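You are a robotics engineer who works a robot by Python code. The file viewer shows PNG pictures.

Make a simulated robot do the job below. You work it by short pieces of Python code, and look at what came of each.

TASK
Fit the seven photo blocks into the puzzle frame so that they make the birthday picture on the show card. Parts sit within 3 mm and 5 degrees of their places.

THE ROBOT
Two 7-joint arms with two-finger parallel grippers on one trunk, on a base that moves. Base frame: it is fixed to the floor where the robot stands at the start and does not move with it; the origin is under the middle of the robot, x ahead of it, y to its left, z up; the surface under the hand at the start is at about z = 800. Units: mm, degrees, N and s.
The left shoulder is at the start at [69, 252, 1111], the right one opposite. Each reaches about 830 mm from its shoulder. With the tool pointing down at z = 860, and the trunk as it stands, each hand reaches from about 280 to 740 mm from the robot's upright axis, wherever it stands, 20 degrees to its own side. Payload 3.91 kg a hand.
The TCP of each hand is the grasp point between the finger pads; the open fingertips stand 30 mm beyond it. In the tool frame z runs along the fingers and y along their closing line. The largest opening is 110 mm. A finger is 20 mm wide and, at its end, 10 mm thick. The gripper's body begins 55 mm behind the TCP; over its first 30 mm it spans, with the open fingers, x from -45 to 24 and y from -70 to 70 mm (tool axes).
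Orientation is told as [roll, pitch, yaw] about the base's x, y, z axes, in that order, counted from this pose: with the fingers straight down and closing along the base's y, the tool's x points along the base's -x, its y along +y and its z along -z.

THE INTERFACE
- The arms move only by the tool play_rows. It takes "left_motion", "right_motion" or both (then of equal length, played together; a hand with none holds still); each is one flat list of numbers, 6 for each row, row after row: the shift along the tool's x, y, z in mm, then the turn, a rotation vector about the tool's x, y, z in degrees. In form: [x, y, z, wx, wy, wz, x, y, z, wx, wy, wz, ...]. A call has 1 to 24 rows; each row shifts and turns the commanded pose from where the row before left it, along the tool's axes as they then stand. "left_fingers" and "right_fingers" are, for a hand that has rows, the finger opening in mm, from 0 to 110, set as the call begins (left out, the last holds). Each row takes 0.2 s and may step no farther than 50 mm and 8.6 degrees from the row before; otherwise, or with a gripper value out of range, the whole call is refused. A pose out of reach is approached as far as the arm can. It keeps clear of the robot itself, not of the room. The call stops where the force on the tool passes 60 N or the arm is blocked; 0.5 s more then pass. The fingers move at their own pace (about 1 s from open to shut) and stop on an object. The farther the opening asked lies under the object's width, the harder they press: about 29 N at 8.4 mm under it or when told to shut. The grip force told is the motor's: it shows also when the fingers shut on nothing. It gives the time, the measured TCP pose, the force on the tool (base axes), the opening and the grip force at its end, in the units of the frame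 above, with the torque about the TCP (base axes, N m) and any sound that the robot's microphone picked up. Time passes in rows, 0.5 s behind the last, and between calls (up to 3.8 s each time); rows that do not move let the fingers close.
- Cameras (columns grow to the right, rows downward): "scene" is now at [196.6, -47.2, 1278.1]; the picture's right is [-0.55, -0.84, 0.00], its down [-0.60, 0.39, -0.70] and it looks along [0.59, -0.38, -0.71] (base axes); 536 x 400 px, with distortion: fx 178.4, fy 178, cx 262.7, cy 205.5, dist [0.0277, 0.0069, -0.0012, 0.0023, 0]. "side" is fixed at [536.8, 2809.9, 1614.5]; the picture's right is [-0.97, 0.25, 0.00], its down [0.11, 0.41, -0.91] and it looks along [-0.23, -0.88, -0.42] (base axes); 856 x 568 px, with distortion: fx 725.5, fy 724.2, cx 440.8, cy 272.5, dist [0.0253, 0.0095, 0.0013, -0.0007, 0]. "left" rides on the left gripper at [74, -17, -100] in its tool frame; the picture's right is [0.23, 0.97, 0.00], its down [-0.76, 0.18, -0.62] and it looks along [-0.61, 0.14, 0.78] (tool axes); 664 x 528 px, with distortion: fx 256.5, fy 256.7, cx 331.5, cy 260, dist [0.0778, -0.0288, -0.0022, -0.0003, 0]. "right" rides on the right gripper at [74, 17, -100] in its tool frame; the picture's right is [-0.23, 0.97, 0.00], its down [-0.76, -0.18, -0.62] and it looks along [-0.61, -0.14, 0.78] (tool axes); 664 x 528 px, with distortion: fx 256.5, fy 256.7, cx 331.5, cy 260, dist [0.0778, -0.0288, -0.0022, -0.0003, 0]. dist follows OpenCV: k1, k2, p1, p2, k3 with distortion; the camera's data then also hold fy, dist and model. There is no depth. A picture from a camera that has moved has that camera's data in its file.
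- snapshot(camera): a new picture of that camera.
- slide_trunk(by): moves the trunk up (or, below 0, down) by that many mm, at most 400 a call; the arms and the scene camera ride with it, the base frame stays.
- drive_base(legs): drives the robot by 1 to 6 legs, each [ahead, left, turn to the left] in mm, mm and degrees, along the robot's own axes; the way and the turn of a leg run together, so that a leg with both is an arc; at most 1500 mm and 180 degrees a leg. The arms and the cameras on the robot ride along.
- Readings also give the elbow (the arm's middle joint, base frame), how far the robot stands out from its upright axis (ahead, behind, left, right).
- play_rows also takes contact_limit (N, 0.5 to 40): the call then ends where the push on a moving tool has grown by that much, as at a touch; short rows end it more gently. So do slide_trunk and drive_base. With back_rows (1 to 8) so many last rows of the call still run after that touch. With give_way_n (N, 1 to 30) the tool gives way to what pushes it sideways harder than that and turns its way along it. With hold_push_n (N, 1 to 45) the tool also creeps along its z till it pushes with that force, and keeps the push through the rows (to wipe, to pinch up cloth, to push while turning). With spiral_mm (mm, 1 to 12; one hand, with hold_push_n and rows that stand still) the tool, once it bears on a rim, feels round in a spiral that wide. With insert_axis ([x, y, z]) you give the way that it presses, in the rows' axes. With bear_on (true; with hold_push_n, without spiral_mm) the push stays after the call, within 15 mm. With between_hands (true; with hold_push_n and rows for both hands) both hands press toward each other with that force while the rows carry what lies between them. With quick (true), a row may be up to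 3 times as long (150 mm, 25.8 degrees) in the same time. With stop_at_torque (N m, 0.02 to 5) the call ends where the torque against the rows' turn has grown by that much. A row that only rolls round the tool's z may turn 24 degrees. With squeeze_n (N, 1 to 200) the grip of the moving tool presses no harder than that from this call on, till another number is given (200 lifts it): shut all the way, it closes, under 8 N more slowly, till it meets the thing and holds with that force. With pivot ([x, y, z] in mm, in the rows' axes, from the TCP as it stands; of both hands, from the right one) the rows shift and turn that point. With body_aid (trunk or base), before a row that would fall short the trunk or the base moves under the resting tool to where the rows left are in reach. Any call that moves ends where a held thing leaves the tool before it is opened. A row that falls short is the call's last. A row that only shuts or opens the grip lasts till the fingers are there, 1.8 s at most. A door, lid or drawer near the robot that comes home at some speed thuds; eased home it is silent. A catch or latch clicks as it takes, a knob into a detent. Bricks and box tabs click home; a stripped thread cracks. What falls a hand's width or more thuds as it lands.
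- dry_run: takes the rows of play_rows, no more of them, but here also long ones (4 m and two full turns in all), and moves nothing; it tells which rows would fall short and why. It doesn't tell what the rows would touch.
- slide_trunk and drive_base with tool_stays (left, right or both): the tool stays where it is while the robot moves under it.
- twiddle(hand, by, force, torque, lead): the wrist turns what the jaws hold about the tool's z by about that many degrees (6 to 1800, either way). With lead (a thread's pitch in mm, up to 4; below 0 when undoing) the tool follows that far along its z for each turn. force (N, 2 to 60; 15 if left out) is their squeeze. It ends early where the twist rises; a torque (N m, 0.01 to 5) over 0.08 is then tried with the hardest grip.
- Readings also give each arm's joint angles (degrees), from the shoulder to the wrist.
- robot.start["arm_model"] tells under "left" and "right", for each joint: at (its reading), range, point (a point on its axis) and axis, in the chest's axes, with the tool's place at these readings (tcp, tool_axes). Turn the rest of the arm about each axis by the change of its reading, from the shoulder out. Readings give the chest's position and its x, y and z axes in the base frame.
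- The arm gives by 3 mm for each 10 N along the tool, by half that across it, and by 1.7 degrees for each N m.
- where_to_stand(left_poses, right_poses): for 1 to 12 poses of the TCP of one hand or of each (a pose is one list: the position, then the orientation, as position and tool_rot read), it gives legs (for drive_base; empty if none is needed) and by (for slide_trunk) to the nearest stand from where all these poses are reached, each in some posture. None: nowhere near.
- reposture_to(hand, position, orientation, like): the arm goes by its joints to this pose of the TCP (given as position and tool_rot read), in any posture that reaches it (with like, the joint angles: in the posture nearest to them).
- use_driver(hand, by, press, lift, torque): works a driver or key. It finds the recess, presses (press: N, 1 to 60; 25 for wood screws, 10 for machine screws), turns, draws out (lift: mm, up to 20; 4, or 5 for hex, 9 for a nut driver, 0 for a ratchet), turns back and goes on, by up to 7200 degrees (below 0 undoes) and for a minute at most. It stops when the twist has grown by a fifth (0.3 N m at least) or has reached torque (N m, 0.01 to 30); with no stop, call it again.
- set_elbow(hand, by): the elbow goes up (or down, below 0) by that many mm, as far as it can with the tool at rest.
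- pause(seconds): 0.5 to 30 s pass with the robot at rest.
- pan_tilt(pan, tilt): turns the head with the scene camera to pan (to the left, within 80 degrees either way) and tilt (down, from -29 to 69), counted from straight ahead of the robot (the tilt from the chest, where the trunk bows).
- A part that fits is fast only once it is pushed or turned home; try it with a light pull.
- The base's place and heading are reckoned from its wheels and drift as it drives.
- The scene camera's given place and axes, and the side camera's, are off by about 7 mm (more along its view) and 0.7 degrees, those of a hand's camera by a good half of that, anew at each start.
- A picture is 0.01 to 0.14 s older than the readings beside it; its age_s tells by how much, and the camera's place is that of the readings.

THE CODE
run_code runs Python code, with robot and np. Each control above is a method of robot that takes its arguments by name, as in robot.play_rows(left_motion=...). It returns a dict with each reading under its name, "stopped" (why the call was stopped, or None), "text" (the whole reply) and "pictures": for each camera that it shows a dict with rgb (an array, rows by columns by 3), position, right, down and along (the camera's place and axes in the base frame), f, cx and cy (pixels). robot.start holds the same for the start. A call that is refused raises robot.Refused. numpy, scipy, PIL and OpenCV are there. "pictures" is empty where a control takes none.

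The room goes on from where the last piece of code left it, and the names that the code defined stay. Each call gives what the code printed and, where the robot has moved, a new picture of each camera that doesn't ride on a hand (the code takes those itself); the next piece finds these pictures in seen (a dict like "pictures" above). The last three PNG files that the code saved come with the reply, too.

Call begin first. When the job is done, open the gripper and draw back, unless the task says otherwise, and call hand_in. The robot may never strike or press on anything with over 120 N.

Request:
begin()

```text
The code runs in /workdir/runs/start0.
clock: 0.0
left_position: [432.5, 9.2, 1106.7]
left_tool_rot: [-0.1, 0.1, 0.1]
left_wrist_force: [0.6, 0.2, -0.6]
left_moment: [0.01, 0.01, 0.05]
left_width: 110.1
left_grasp_force: 0.0
left_joint angles: [137.1, 14.0, -79.1, 95.7, -70.5, 102.8, -94.4]
left_elbow: [383.7, 304.4, 1220.7]
right_position: [318.8, -291.4, 1148.6]
right_tool_rot: [0.0, 0.0, 0.0]
right_wrist_force: [-0.5, -0.7, -0.3]
right_moment: [0.01, -0.01, -0.03]
right_width: 109.9
right_grasp_force: 0.0
right_joint angles: [21.5, 122.7, 41.8, 126.9, -45.1, 92.6, -127.4]
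right_elbow: [116.5, -517.4, 1303.5]
trunk travel left (down, up): [-375.0, 139.0]
robot x, y, heading: [2.8, -3.0, -0.0]
stands out: [481.0, 300.0, 366.0, 599.0]
chest position: [50.4, -0.9, 1121.3]
chest axes: [[0.8749, 0.0, -0.4843], [0.0, 1.0, 0.0], [0.4843, 0.0, 0.8749]]
head pan, tilt: [-33.0, 45.5]
at 0 s; pictures: scene, side
```

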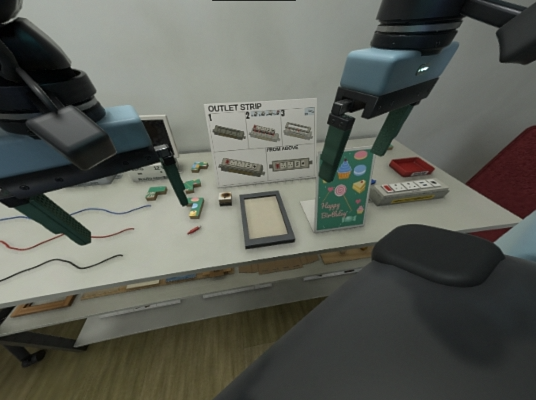

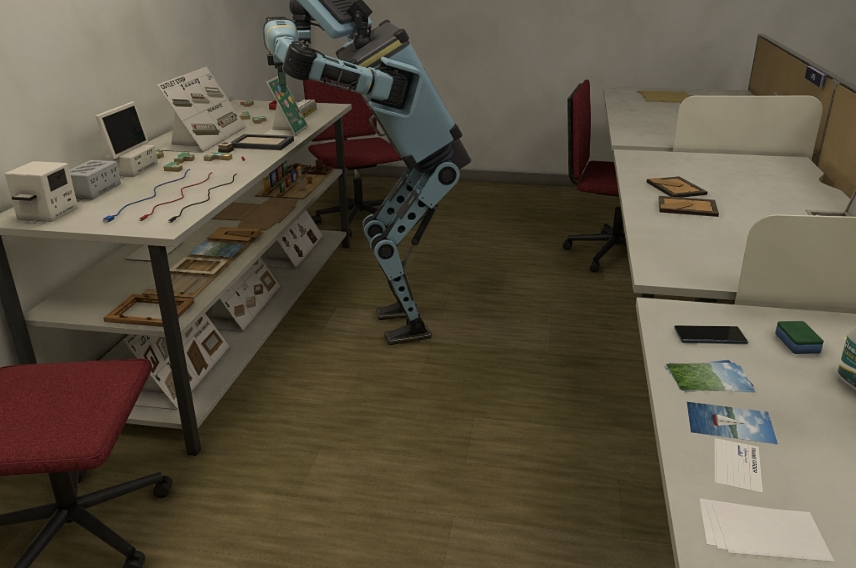

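```python
import numpy as np, cv2, os
from PIL import Image
print(robot.start.keys())
print(robot.start['arm_model'])
def save(p,name,scale=1):
    im=Image.fromarray(p['rgb'] if isinstance(p,dict) else p)
    if scale!=1: im=im.resize((int(im.width*scale),int(im.height*scale)),Image.LANCZOS)
    im.save(name)
L=robot.snapshot(camera='left'); R=robot.snapshot(camera='right')
print(L['text'])
pl=L['pictures']['left']; pr=R['pictures']['right']
print({k:v for k,v in pl.items() if k!='rgb'})
save(pl,'l.png',1.5); save(pr,'r.png',1.5); save(robot.start['pictures']['scene'],'s.png',2.5)
```

```text
dict_keys(['stopped', 'text', 'clock', 'left_position', 'left_tool_rot', 'left_wrist_force', 'left_moment', 'left_width', 'left_grasp_force', 'left_joint angles', 'left_elbow', 'right_position', 'right_tool_rot', 'right_wrist_force', 'right_moment', 'right_width', 'right_grasp_force', 'right_joint angles', 'right_elbow', 'trunk travel left (down, up)', 'robot x, y, heading', 'stands out', 'chest position', 'chest axes', 'head pan, tilt', 'pictures', 'arm_model'])
{'left': {'at': [137.09, 13.97, -79.14, 95.65, -70.47, 102.76, -94.41], 'range': [[-66.0, 170.0], [-23.0, 147.0], [-147.0, 147.0], [2.0, 144.0], [-164.0, 164.0], [-115.0, 115.0], [-172.0, 172.0]], 'point': [[20.0, 182.0, 0.0], [20.0, 252.0, 0.0], [86.0, 276.1, 71.0], [240.6, 303.7, 245.6], [256.3, 212.6, 290.4], [247.5, 9.5, 338.5], [274.1, 9.4, 290.4]], 'axis': [[0.0, -1.0, 0.0], [-0.7325, 0.0, 0.6808], [-0.6607, -0.2414, -0.7108], [0.7503, -0.1828, -0.6353], [0.0418, 0.9722, -0.2304], [0.8727, 0.0768, 0.4822], [-0.4837, 0.0011, 0.8752]], 'slides': [False, False, False, False, False, False, False], 'tcp': [339.4, 9.3, 172.2], 'tool_axes': [[-0.8752, 0.0001, -0.4837], [0.0007, 1.0, -0.0009], [0.4837, -0.0011, -0.8752]]},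 'right': {'at': [21.52, 122.72, 41.81, 126.93, -45.14, 92.6, -127.41], 'range': [[-66.0, 170.0], [-23.0, 147.0], [-147.0, 147.0], [2.0, 144.0], [-164.0, 164.0], [-115.0, 115.0], [-172.0, 172.0]], 'point': [[20.0, -182.0, 0.0], [20.0, -252.0, 0.0], [0.2, -336.0, 50.2], [-31.4, -521.2, 191.2], [22.7, -456.8, 250.4], [129.0, -291.1, 320.1], [155.6, -291.1, 271.9]], 'axis': [[0.0, -1.0, 0.0], [-0.9303, 0.0, -0.3668], [-0.1983, -0.8413, 0.5029], [-0.8503, 0.4029, 0.3387], [0.5089, 0.7936, 0.3335], [-0.6951, 0.6074, -0.3847], [0.4842, 0.0, -0.8749]], 'slides': [False, False, False, False, False, False, False], 'tcp': [221.0, -291.0, 153.8], 'tool_axes': [[-0.8749, -0.0001, -0.4842], [-0.0001, 1.0, 0.0], [0.4842, 0.0, -0.8749]]}}
taken
{'position': array([ 357.9,   -7.2, 1206.6]), 'right': array([-2.262e-01,  9.741e-01, -4.000e-04]), 'down': array([0.7617, 0.1772, 0.6232]), 'along': array([ 0.6071,  0.1406, -0.782 ]), 'f': 256.5, 'cx': 331.5, 'cy': 260.0, 'fy': 256.7, 'dist': array([ 0.0778, -0.0288, -0.0022, -0.0003,  0.    ]), 'model': 'radial', 'age_s': 0.044}
at 0 s; pictures: l.png, r.png, s.png
```

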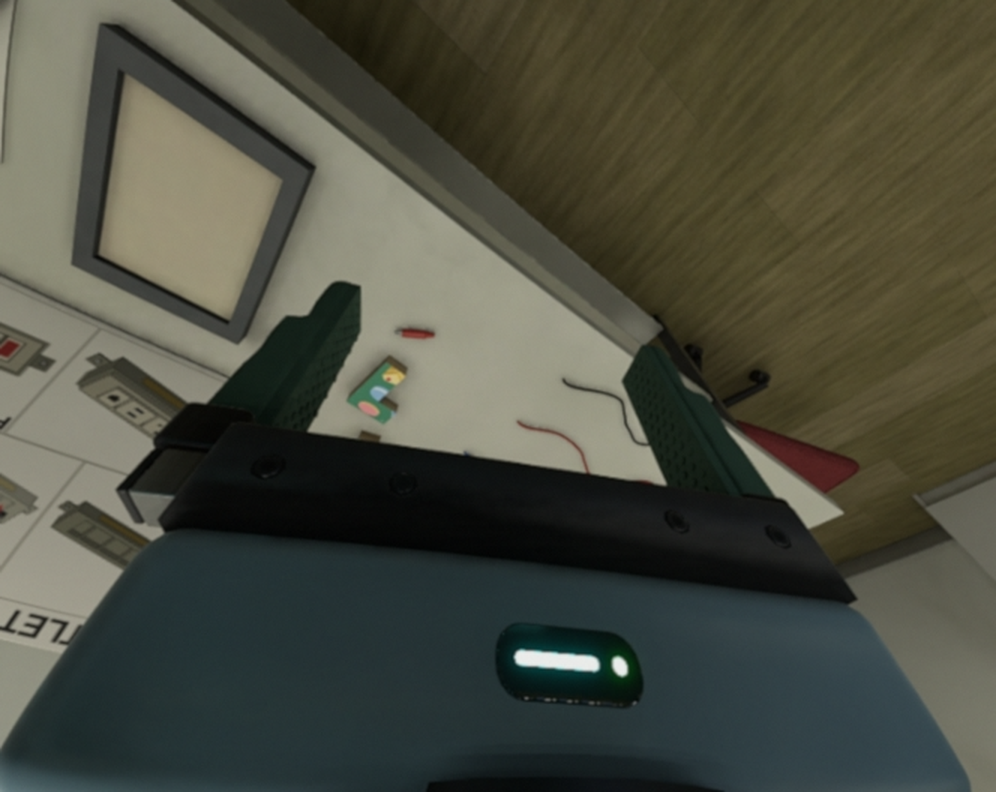

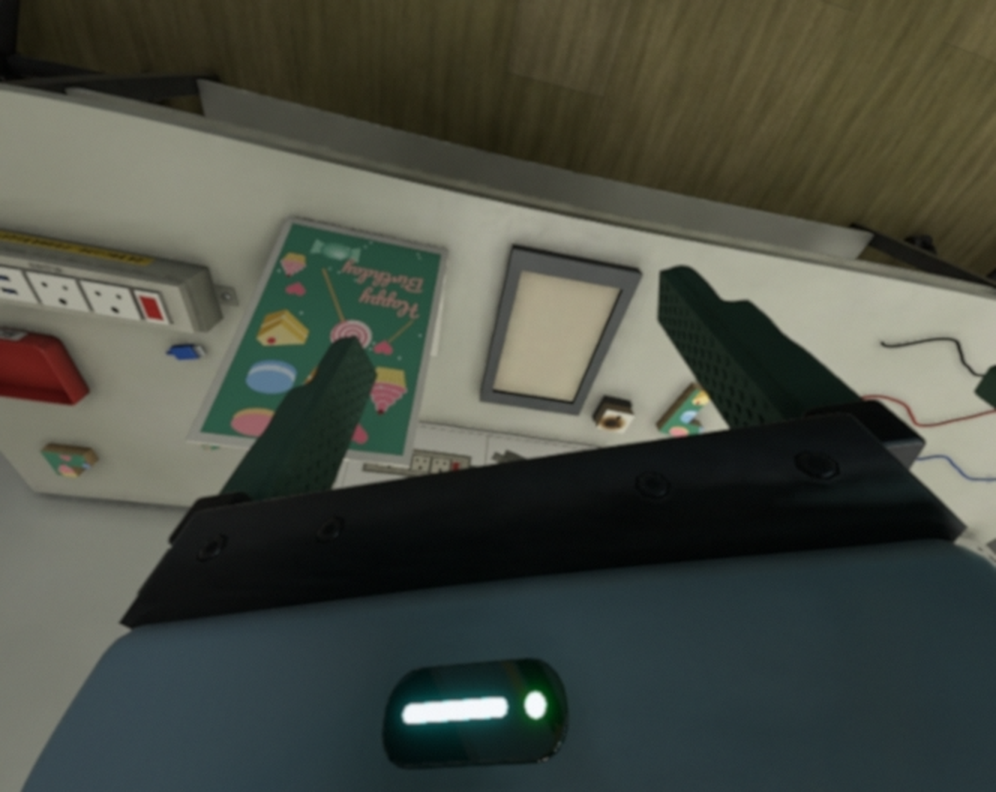

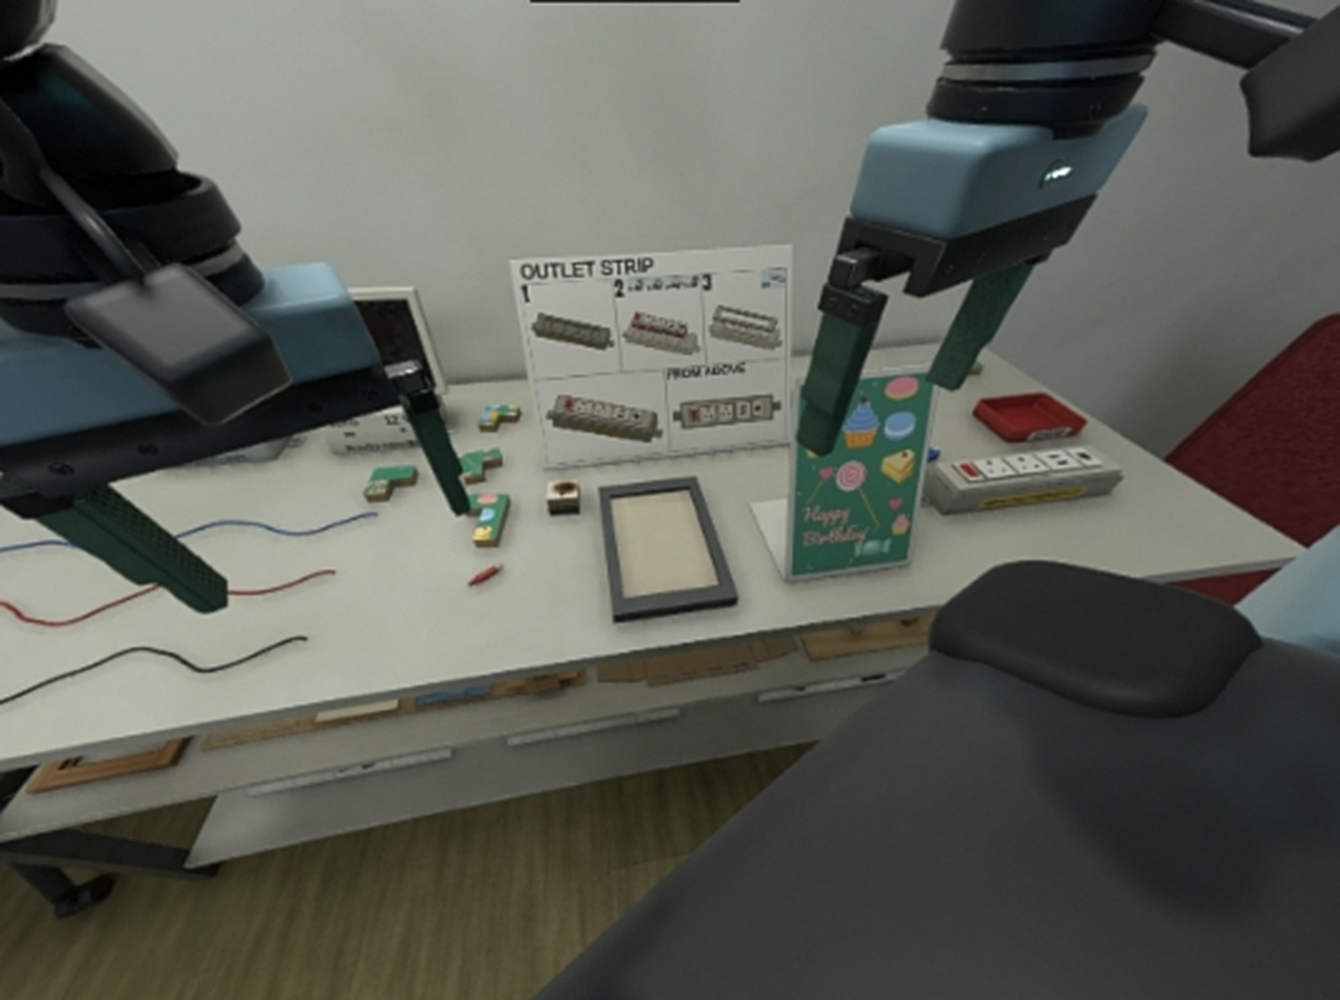

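```python
from scipy.spatial.transform import Rotation as Rot
def camR(p): 
    M=np.array([p['right'],p['down'],p['along']],float)
    u,s,vt=np.linalg.svd(M); return u@vt
def Kmat(p): return np.array([[p['f'],0,p['cx']],[0,p.get('fy',p['f']),p['cy']],[0,0,1]],float)
def proj(p,P):
    P=np.asarray(P,float); sh=P.shape[:-1]
    c=(P.reshape(-1,3)-p['position'])@camR(p).T
    z=c[:,2]; x=c[:,0]/z; y=c[:,1]/z
    k1,k2,p1,p2,k3=p['dist']; r2=x*x+y*y
    d=1+k1*r2+k2*r2*r2+k3*r2**3
    xd=x*d+2*p1*x*y+p2*(r2+2*x*x); yd=y*d+p1*(r2+2*y*y)+2*p2*x*y
    uv=np.stack([xd*p['f']+p['cx'],yd*p.get('fy',p['f'])+p['cy']],-1)
    bad=(z<=1)|(r2>(3.2 if k2<0 else 6))
    uv[bad]=-1e4
    return uv.reshape(*sh,2)
def ray(p,uv):
    uv=np.asarray(uv,float).reshape(-1,1,2)
    n=cv2.undistortPointsIter(uv,Kmat(p),np.asarray(p['dist'],float),None,None,(3,100,1e-9)).reshape(-1,2)
    d=np.c_[n,np.ones(len(n))]@camR(p)
    return d/np.linalg.norm(d,axis=1)[:,None]
def hit(p,uv,z):
    d=ray(p,uv); t=(z-p['position'][2])/d[:,2]
    return p['position']+d*t[:,None]
def ortho(p,c,w,h,z,s=2.0,ang=0):
    # image up = direction ang (deg from +x), image right = ang-90
    a=np.radians(ang); up=np.array([np.cos(a),np.sin(a)]); rt=np.array([np.sin(a),-np.cos(a)])
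    W=int(w*s);H=int(h*s)
    jj,ii=np.meshgrid((np.arange(W)-W/2+.5)/s,(np.arange(H)-H/2+.5)/s)
    xy=np.array(c)[None,None,:2]+jj[...,None]*rt-ii[...,None]*up
    P=np.dstack([xy,np.full((H,W),z)])
    uv=proj(p,P).astype(np.float32)
    return cv2.remap(p['rgb'],uv[...,0],uv[...,1],cv2.INTER_CUBIC)
def grid(img,c,s,step=50):
    img=img.copy();H,W=img.shape[:2]
    for x in np.arange(-2000,2000,step):
        i=int(round(H/2-(x-c[0])*s-.5))
        if 0<=i<H: cv2.line(img,(0,i),(12,i),(255,0,0),1); cv2.putText(img,str(int(x)),(14,i+4),0,0.4,(255,0,0),1)
        j=int(round(W/2-(x-c[1])*s-.5))
        if 0<=j<W: cv2.line(img,(j,0),(j,12),(255,0,0),1); cv2.putText(img,str(int(x)),(j-12,24),0,0.4,(255,0,0),1)
    for x in np.arange(-2000,2000,step):
        for y in np.arange(-2000,2000,step):
            i=int(round(H/2-(x-c[0])*s-.5)); j=int(round(W/2-(y-c[1])*s-.5))
            if 0<=i<H and 0<=j<W: cv2.circle(img,(j,i),1,(255,0,0),-1)
    return img
ps=robot.start['pictures']['scene']; pside=robot.start['pictures']['side']
c=(450,-300)
save(grid(ortho(ps,c,1500,1200,800,0.8),c,0.8,100),'o1.png')
save(grid(ortho(pr,c,1500,1200,800,0.8),c,0.8,100),'o2.png')
save(pside['rgb'][40:260,0:400],'side.png',3.5)
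```

```text
at 0 s; pictures: o1.png, o2.png, side.png
```

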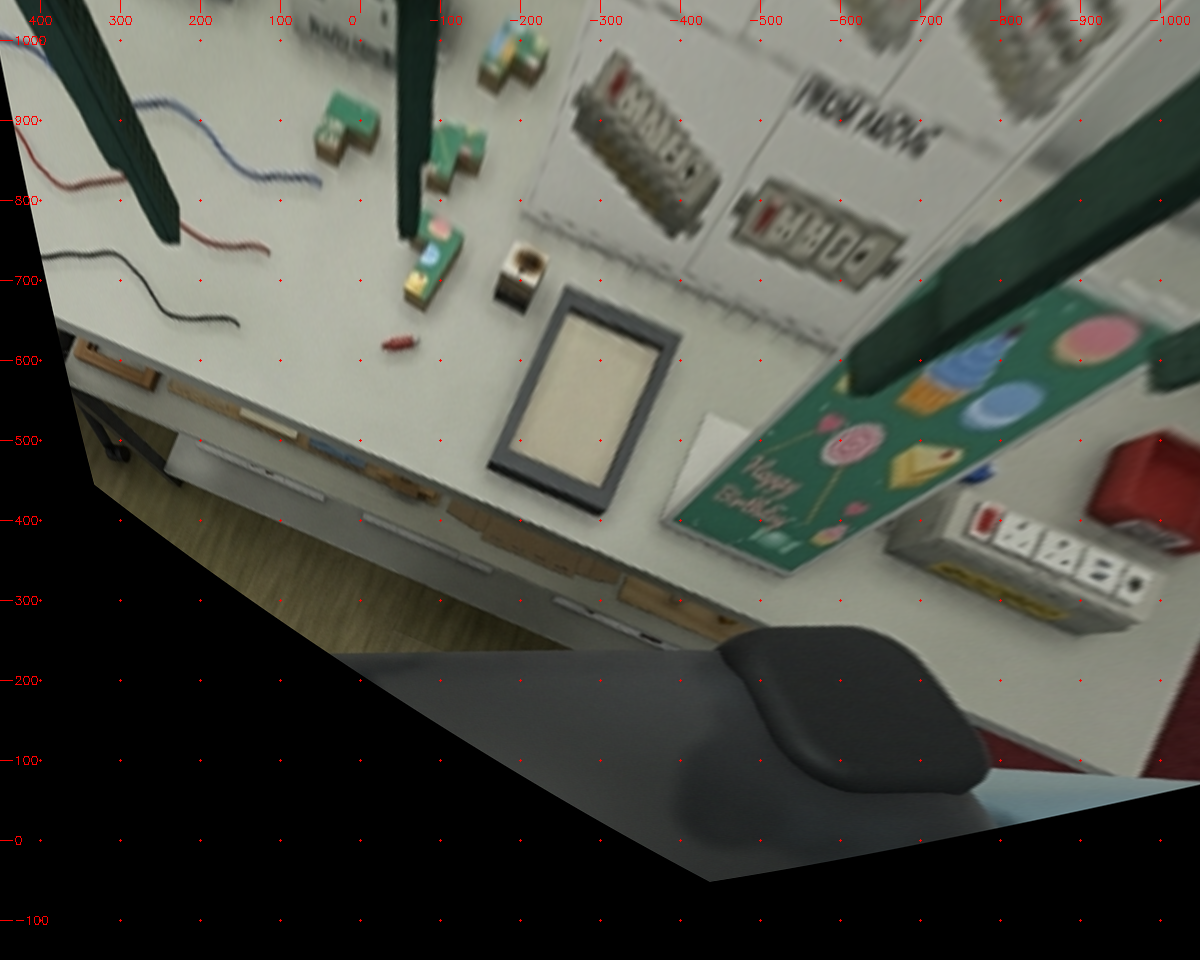

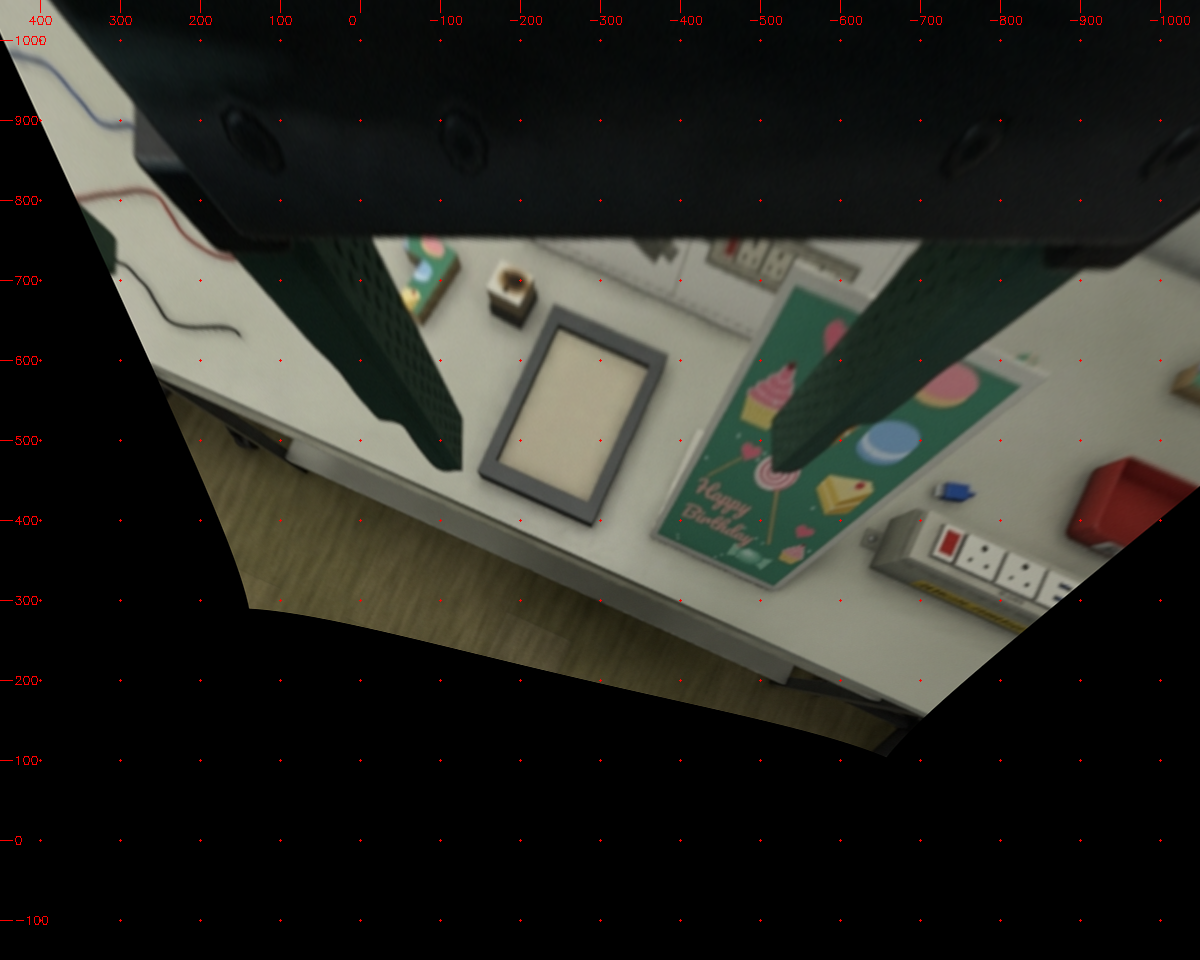

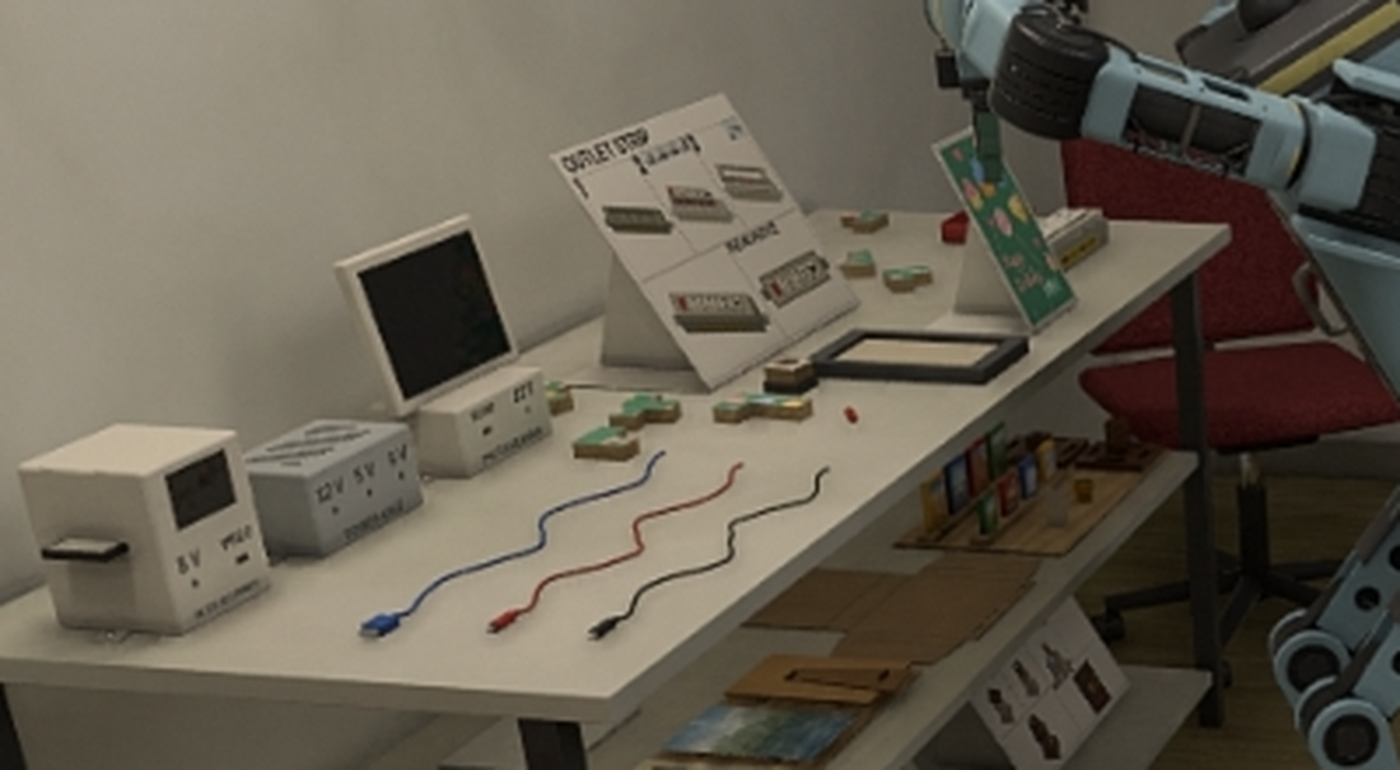

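```python
import time
R0=np.diag([-1.,1,-1])
def Rrpy(rpy): return Rot.from_euler('xyz',rpy,degrees=True).as_matrix()@R0
def rpyR(R): return Rot.from_matrix(R@R0.T).as_euler('xyz',degrees=True)
S=dict(robot.start)
def upd(r):
    for k,v in r.items():
        if k not in('pictures','text','stopped'): S[k]=v
    return r
def pose(h): return np.array(S[h+'_position'],float),Rrpy(S[h+'_tool_rot'])
def rows_between(p0,Ra,p1,Rb,step=45,astep=8,nmin=1):
    rv=Rot.from_matrix(Ra.T@Rb).as_rotvec()
    n=int(max(nmin,np.ceil(np.linalg.norm(p1-p0)/step),np.ceil(np.degrees(np.linalg.norm(rv))/astep)))
    rows=[];R=Ra
    for i in range(n):
        rows.append(list(R.T@((p1-p0)/n))+list(np.degrees(rv/n)))
        R=R@Rot.from_rotvec(rv/n).as_matrix()
    return rows
def flat(rows): return [float(x) for r in rows for x in r]
def brief(h,r=None):
    print(h,'p',np.round(S[h+'_position'],1),'rot',np.round(S[h+'_tool_rot'],1),'F',S[h+'_wrist_force'],'w',S[h+'_width'],'g',S[h+'_grasp_force'],'q',np.round(S[h+'_joint angles']),'' if r is None or not r['stopped'] else 'STOP '+str(r['stopped']))
def move(h,p,rpy=None,fingers=None,step=45,astep=8,quiet=False,nmin=1,**kw):
    p0,Ra=pose(h); Rb=Ra if rpy is None else (Rrpy(rpy) if np.shape(rpy)==(3,) else rpy)
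    rows=rows_between(p0,Ra,np.array(p,float),Rb,step,astep,nmin)
    for i in range(0,len(rows),24):
        a={h+'_motion':flat(rows[i:i+24])}
        if fingers is not None and i==0: a[h+'_fingers']=fingers
        r=upd(robot.play_rows(**a,**kw))
        if r['stopped']: break
    if not quiet or r['stopped']: brief(h,r)
    return r
def dry(h,wps):
    p0,Ra=pose(h); rows=[]
    for p,rpy in wps:
        Rb=Rrpy(rpy) if np.shape(rpy)==(3,) else rpy
        rows+=rows_between(p0,Ra,np.array(p,float),Rb,4000,170); p0=np.array(p,float);Ra=Rb
    r=robot.dry_run(**{h+'_motion':flat(rows)}); return r
def snap(c):
    r=robot.snapshot(camera=c); return r['pictures'][c]
r=upd(robot.drive_base(legs=[[0,0,-24]])); print(r['text'])
```

```text
clock: 1.5
left_position: [397.2, -168.0, 1108.0]
left_tool_rot: [0.0, 0.0, -24.1]
left_wrist_force: [0.1, -0.4, -0.5]
left_moment: [0.01, 0.03, -0.01]
left_width: 110.1
left_grasp_force: 0.1
left_joint angles: [137.1, 13.9, -79.2, 95.6, -70.4, 102.8, -94.4]
left_elbow: [470.7, 124.0, 1217.9]
right_position: [172.6, -396.5, 1148.0]
right_tool_rot: [0.1, -0.2, -24.1]
right_wrist_force: [0.2, -0.1, -0.7]
right_moment: [0.01, -0.01, 0.0]
right_width: 109.9
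right_grasp_force: 0.1
right_joint angles: [21.6, 122.6, 41.8, 127.0, -45.2, 92.6, -127.4]
right_elbow: [-106.0, -525.7, 1301.1]
trunk travel left (down, up): [-375.0, 139.0]
robot x, y, heading: [-0.5, -2.7, -24.0]
stands out: [481.0, 300.0, 365.0, 600.0]
chest position: [46.8, -21.4, 1120.4]
chest axes: [[0.7987, -0.3574, -0.4841], [0.4087, 0.9127, 0.0004], [0.4417, -0.1981, 0.875]]
head pan, tilt: [-33.1, 45.5]
at 1 s; pictures: scene, side
```

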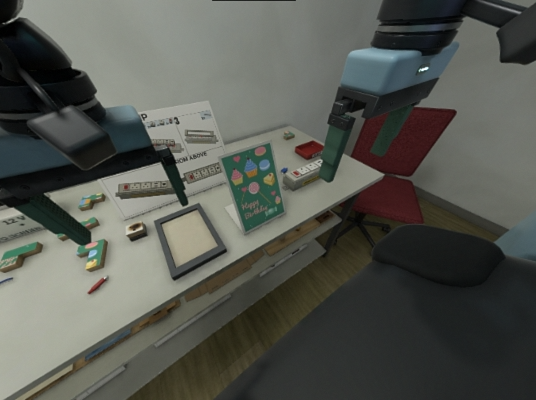

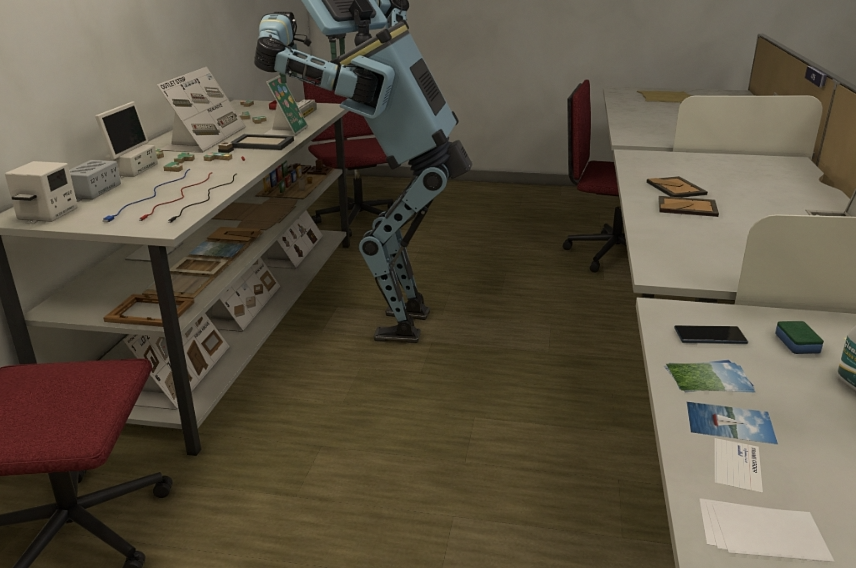

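```python
def tri(obs):
    A=np.zeros((3,3));b=np.zeros(3)
    for p,uv in obs:
        d=ray(p,uv)[0]; M=np.eye(3)-np.outer(d,d); A+=M; b+=M@p['position']
    X=np.linalg.solve(A,b)
    return X,[np.round(proj(p,X)-uv,1) for p,uv in obs]
HB=-24.0
Rb2w=Rot.from_euler('z',HB,degrees=True).as_matrix()
def W(p): return Rb2w@np.array(p,float)
def B(p): return (np.array(p,float))@Rb2w
def sidepx(x,y): return ((x+.5)/3.5-.5,(y+.5)/3.5-.5+40)
def up(x,y,s): return ((x+.5)/s-.5,(y+.5)/s-.5)
for n,o in {'outTL':[(ps,up(511,261,2.5)),(pside,sidepx(550,153))],'outTR':[(ps,up(792,245,2.5)),(pside,sidepx(722,94))],'outBL':[(ps,up(545,467,2.5)),(pside,sidepx(710,388))],
 'cardTL':[(pr,up(412,463,1.5)),(pside,sidepx(934,146))],'cardBL':[(pr,up(447,250,1.5)),(pside,sidepx(1033,333)),(ps,up(787,580,2.5))],'cardTR':[(pr,up(190,440,1.5)),(ps,up(940,369,2.5))],'cardBR':[(pr,up(290,217,1.5)),(ps,up(912,566,2.5)),(pside,sidepx(1078,305))],
 'frameBL':[(pr,up(641,268,1.5)),(pl,up(315,167,1.5)),(ps,up(614,612,2.5))],'frameBR':[(pr,up(513,246,1.5)),(pl,up(118,25,1.5)),(ps,up(737,598,2.5))],'frameTL':[(pr,up(579,412,1.5)),(pl,up(238,342,1.5)),(ps,up(598,485,2.5))],'frameTR':[(pr,up(480,400,1.5)),(pl,up(72,264,1.5)),(ps,up(696,477,2.5))]}.items():
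    X,e=tri(o); print(n,B(X).round(),e)
print(B(S['left_position']),B(S['right_position']))
p=snap('right'); save(p,'r.png',1.5)
p2=snap('left'); save(p2,'l.png',1.5)
```

```text
outTL [ 903.  129. 1080.] [array([0. , 0.2]), array([-0.1, -0.1])]
outTR [ 893. -269. 1082.] [array([-0.1,  0.8]), array([-0.2, -0.6])]
outBL [761. 126. 824.] [array([0.4, 1.7]), array([-1.2, -1.3])]
cardTL [ 580. -171. 1044.] [array([-0. ,  0.3]), array([0.1, 0.1])]
cardBL [ 488. -175.  824.] [array([0.5, 0.7]), array([-2.2, -1.1]), array([1.7, 3.5])]
cardTR [ 592. -332. 1040.] [array([1.9, 3.2]), array([1.1, 1.1])]
cardBR [ 487. -337.  820.] [array([-1. , -0.6]), array([1.4, 3.4]), array([-2.5, -1.1])]
frameBL [478.  45. 820.] [array([0.6, 5.8]), array([-6. , -2.2]), array([-0.5,  4.1])]
frameBR [ 480. -103.  812.] [array([0.3, 4.8]), array([-8.7, -3.2]), array([-0.8,  3.5])]
frameTL [695.  45. 827.] [array([1.2, 4.6]), array([-2.5,  0.1]), array([0.6, 3.1])]
frameTR [ 701. -104.  822.] [array([0.5, 3.7]), array([-2.4, -0.9]), array([0.2, 2.1])]
[ 431.19201181    8.08015775 1108.        ] [ 318.94902497 -292.01802936 1148.        ]
at 1 s; pictures: r.png, l.png
```

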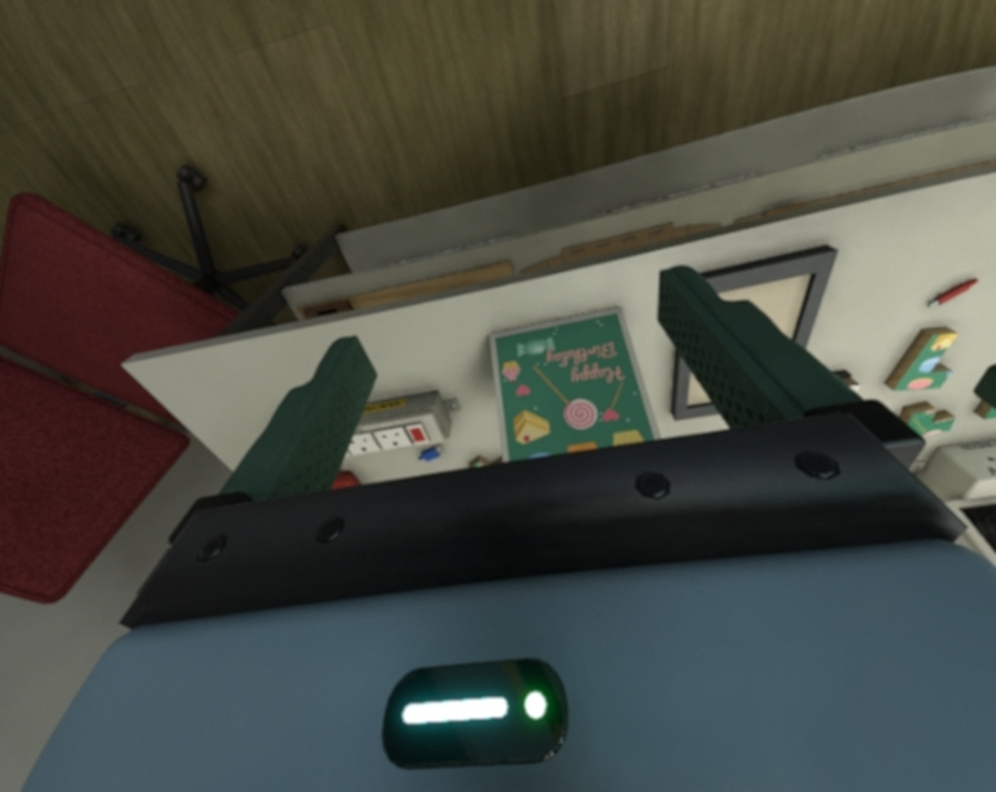

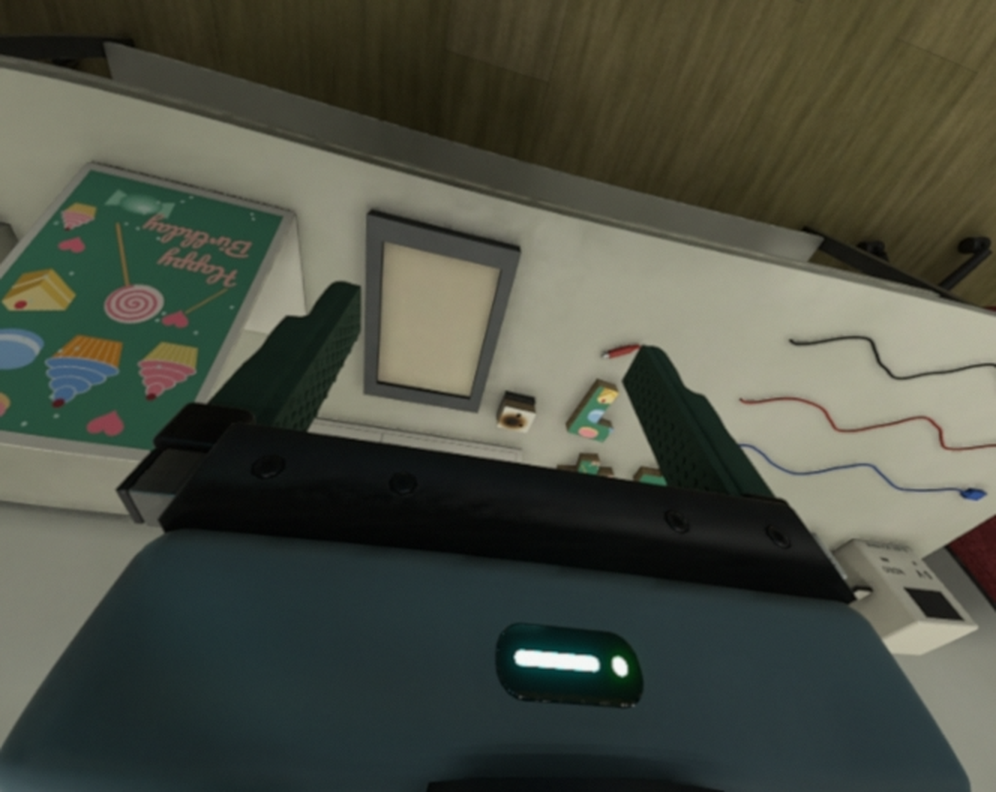

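```python
def RB(rpy): return Rb2w@Rrpy(rpy)
def poseB(h):
    p,R=pose(h); return B(p),rpyR(Rb2w.T@R)
def brief(h,r=None):
    p,a=poseB(h)
    print(h,'B',np.round(p,1),'rot',np.round(a,1),'F',np.round(B(S[h+'_wrist_force']),1),'w',S[h+'_width'],'g',S[h+'_grasp_force'],'q',np.round(S[h+'_joint angles']),'' if r is None or not r['stopped'] else 'STOP '+str(r['stopped']))
def mv(h,p,rpy=None,**kw): return move(h,W(p),None if rpy is None else RB(rpy),**kw)
def dryB(h,wps): 
    r=dry(h,[(W(p),RB(a)) for p,a in wps]); print(r['text']); return r
r=dryB('right',[((430,-265,1090),(0,-40,0))])
```

```text
every row is in reach
at 1 s; pictures: scene, side
```

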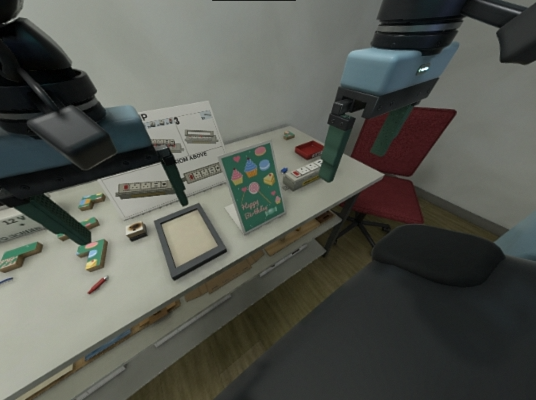

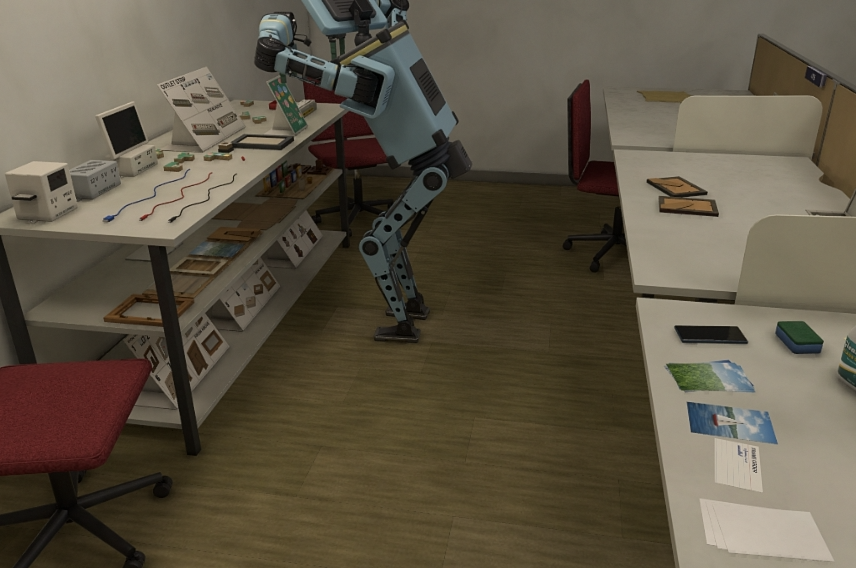

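```python
mv('right',(440,-265,1060),(0,-40,0))
pc1=snap('right'); save(pc1['rgb'][::-1,::-1].copy(),'r.png',1.5)
```

```text
right B [ 438.2 -264.  1058.2] rot [ -0.2 -39.9   0.3] F [ 0.9 -0.4  0. ] w 109.9 g 0.1 q [   9.  125.   34.  142. -104.   58.  -97.]
at 3 s; pictures: scene, side, r.png
```

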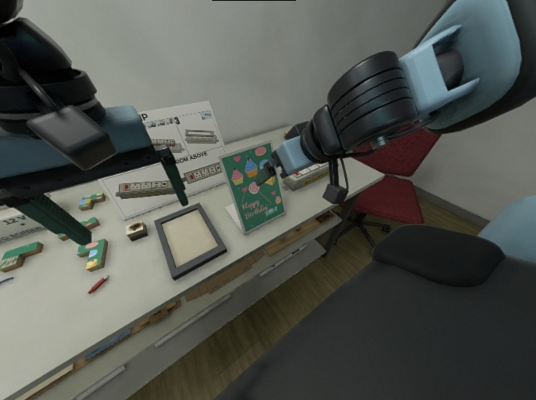

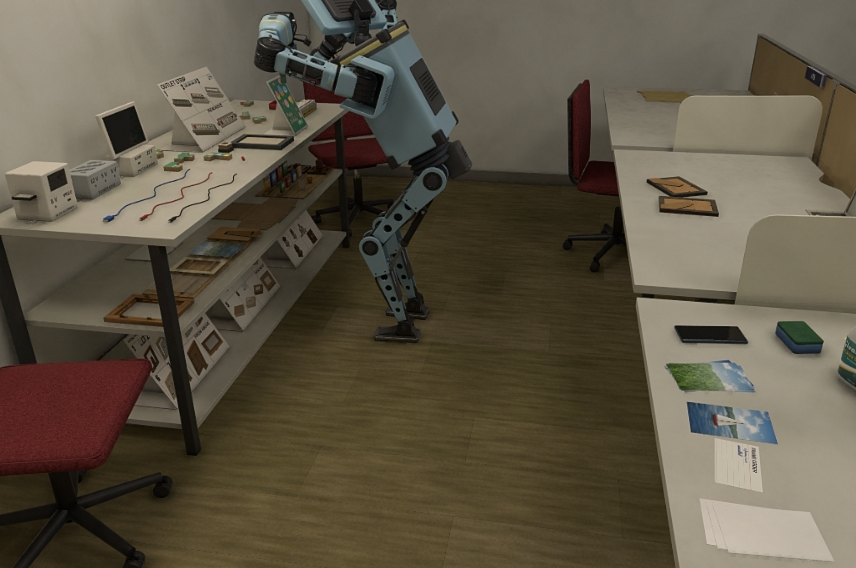

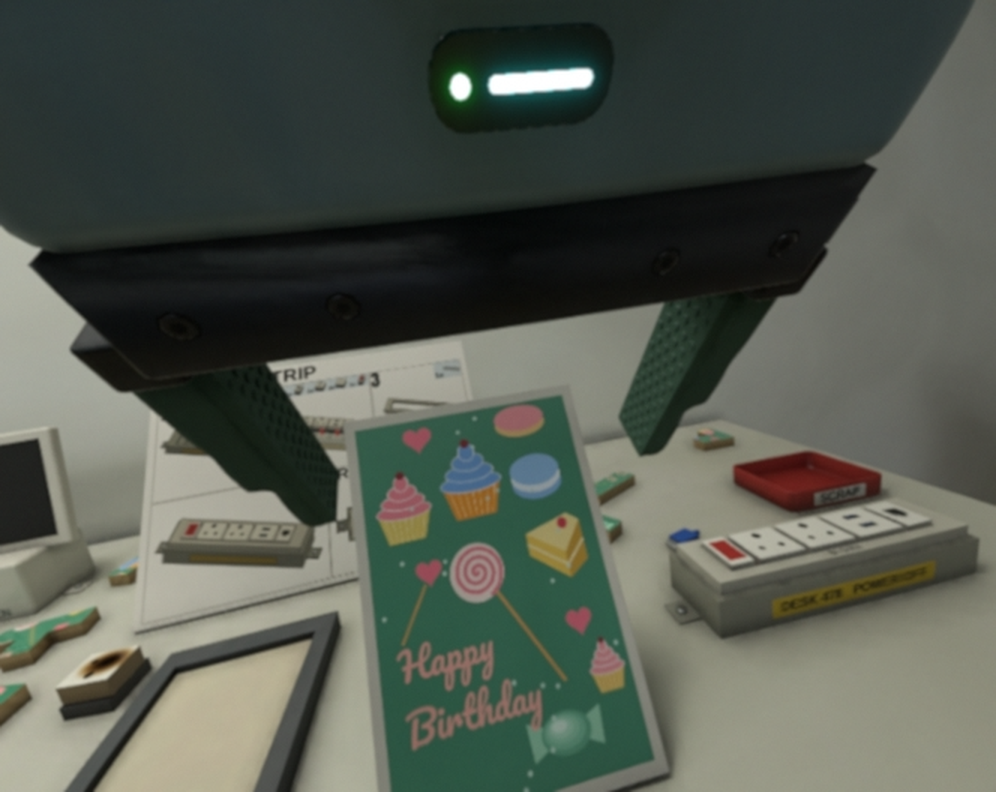

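```python
mv('right',(450,-268,1035),(0,-40,0))
pc2=snap('right'); save(pc2['rgb'][::-1,::-1][230:528,190:490].copy(),'r.png',4)
```

```text
right B [ 451.3 -267.6 1035. ] rot [  0.1 -39.9  -0. ] F [ 0.4 -0.6  0.3] w 109.9 g 0.0 q [   4.  125.   32.  141. -111.   56.  -95.]
at 4 s; pictures: scene, side, r.png
```

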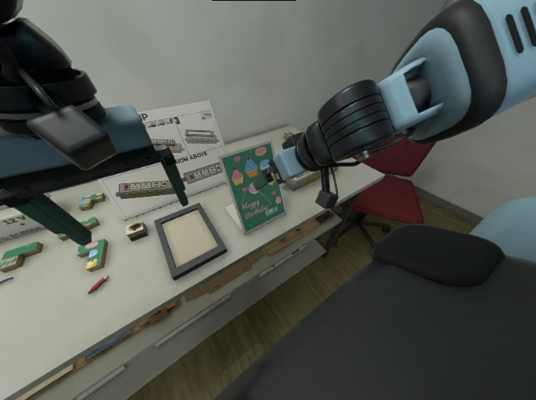

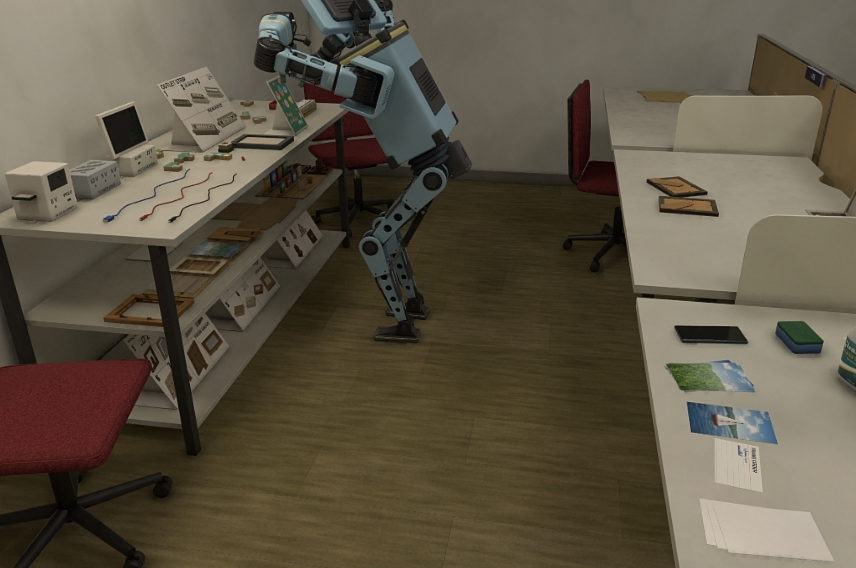

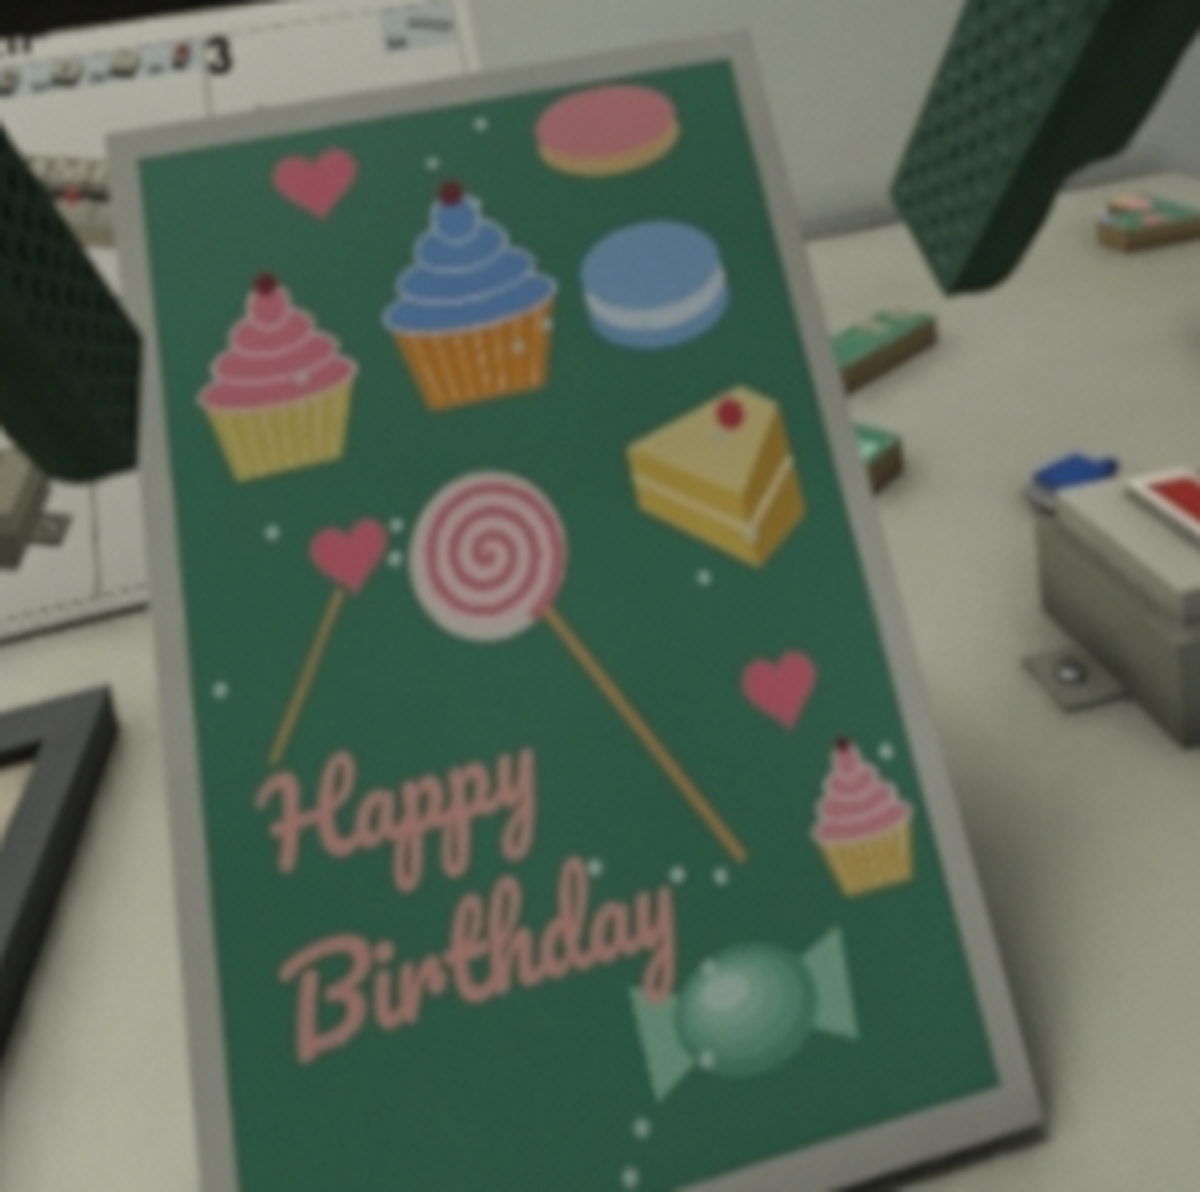

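```python
mv('right',(440,-268,1020),(0,-33,0))
pc3=snap('right'); save(pc3['rgb'][::-1,::-1][200:528,190:490].copy(),'r.png',4)
```

```text
right B [ 440.9 -267.4 1021.6] rot [  0.4 -33.1  -0.5] F [-0.2  0.6 -0.7] w 109.9 g 0.0 q [   4.  127.   32.  140. -102.   56.  -99.]
at 4 s; pictures: scene, side, r.png
```

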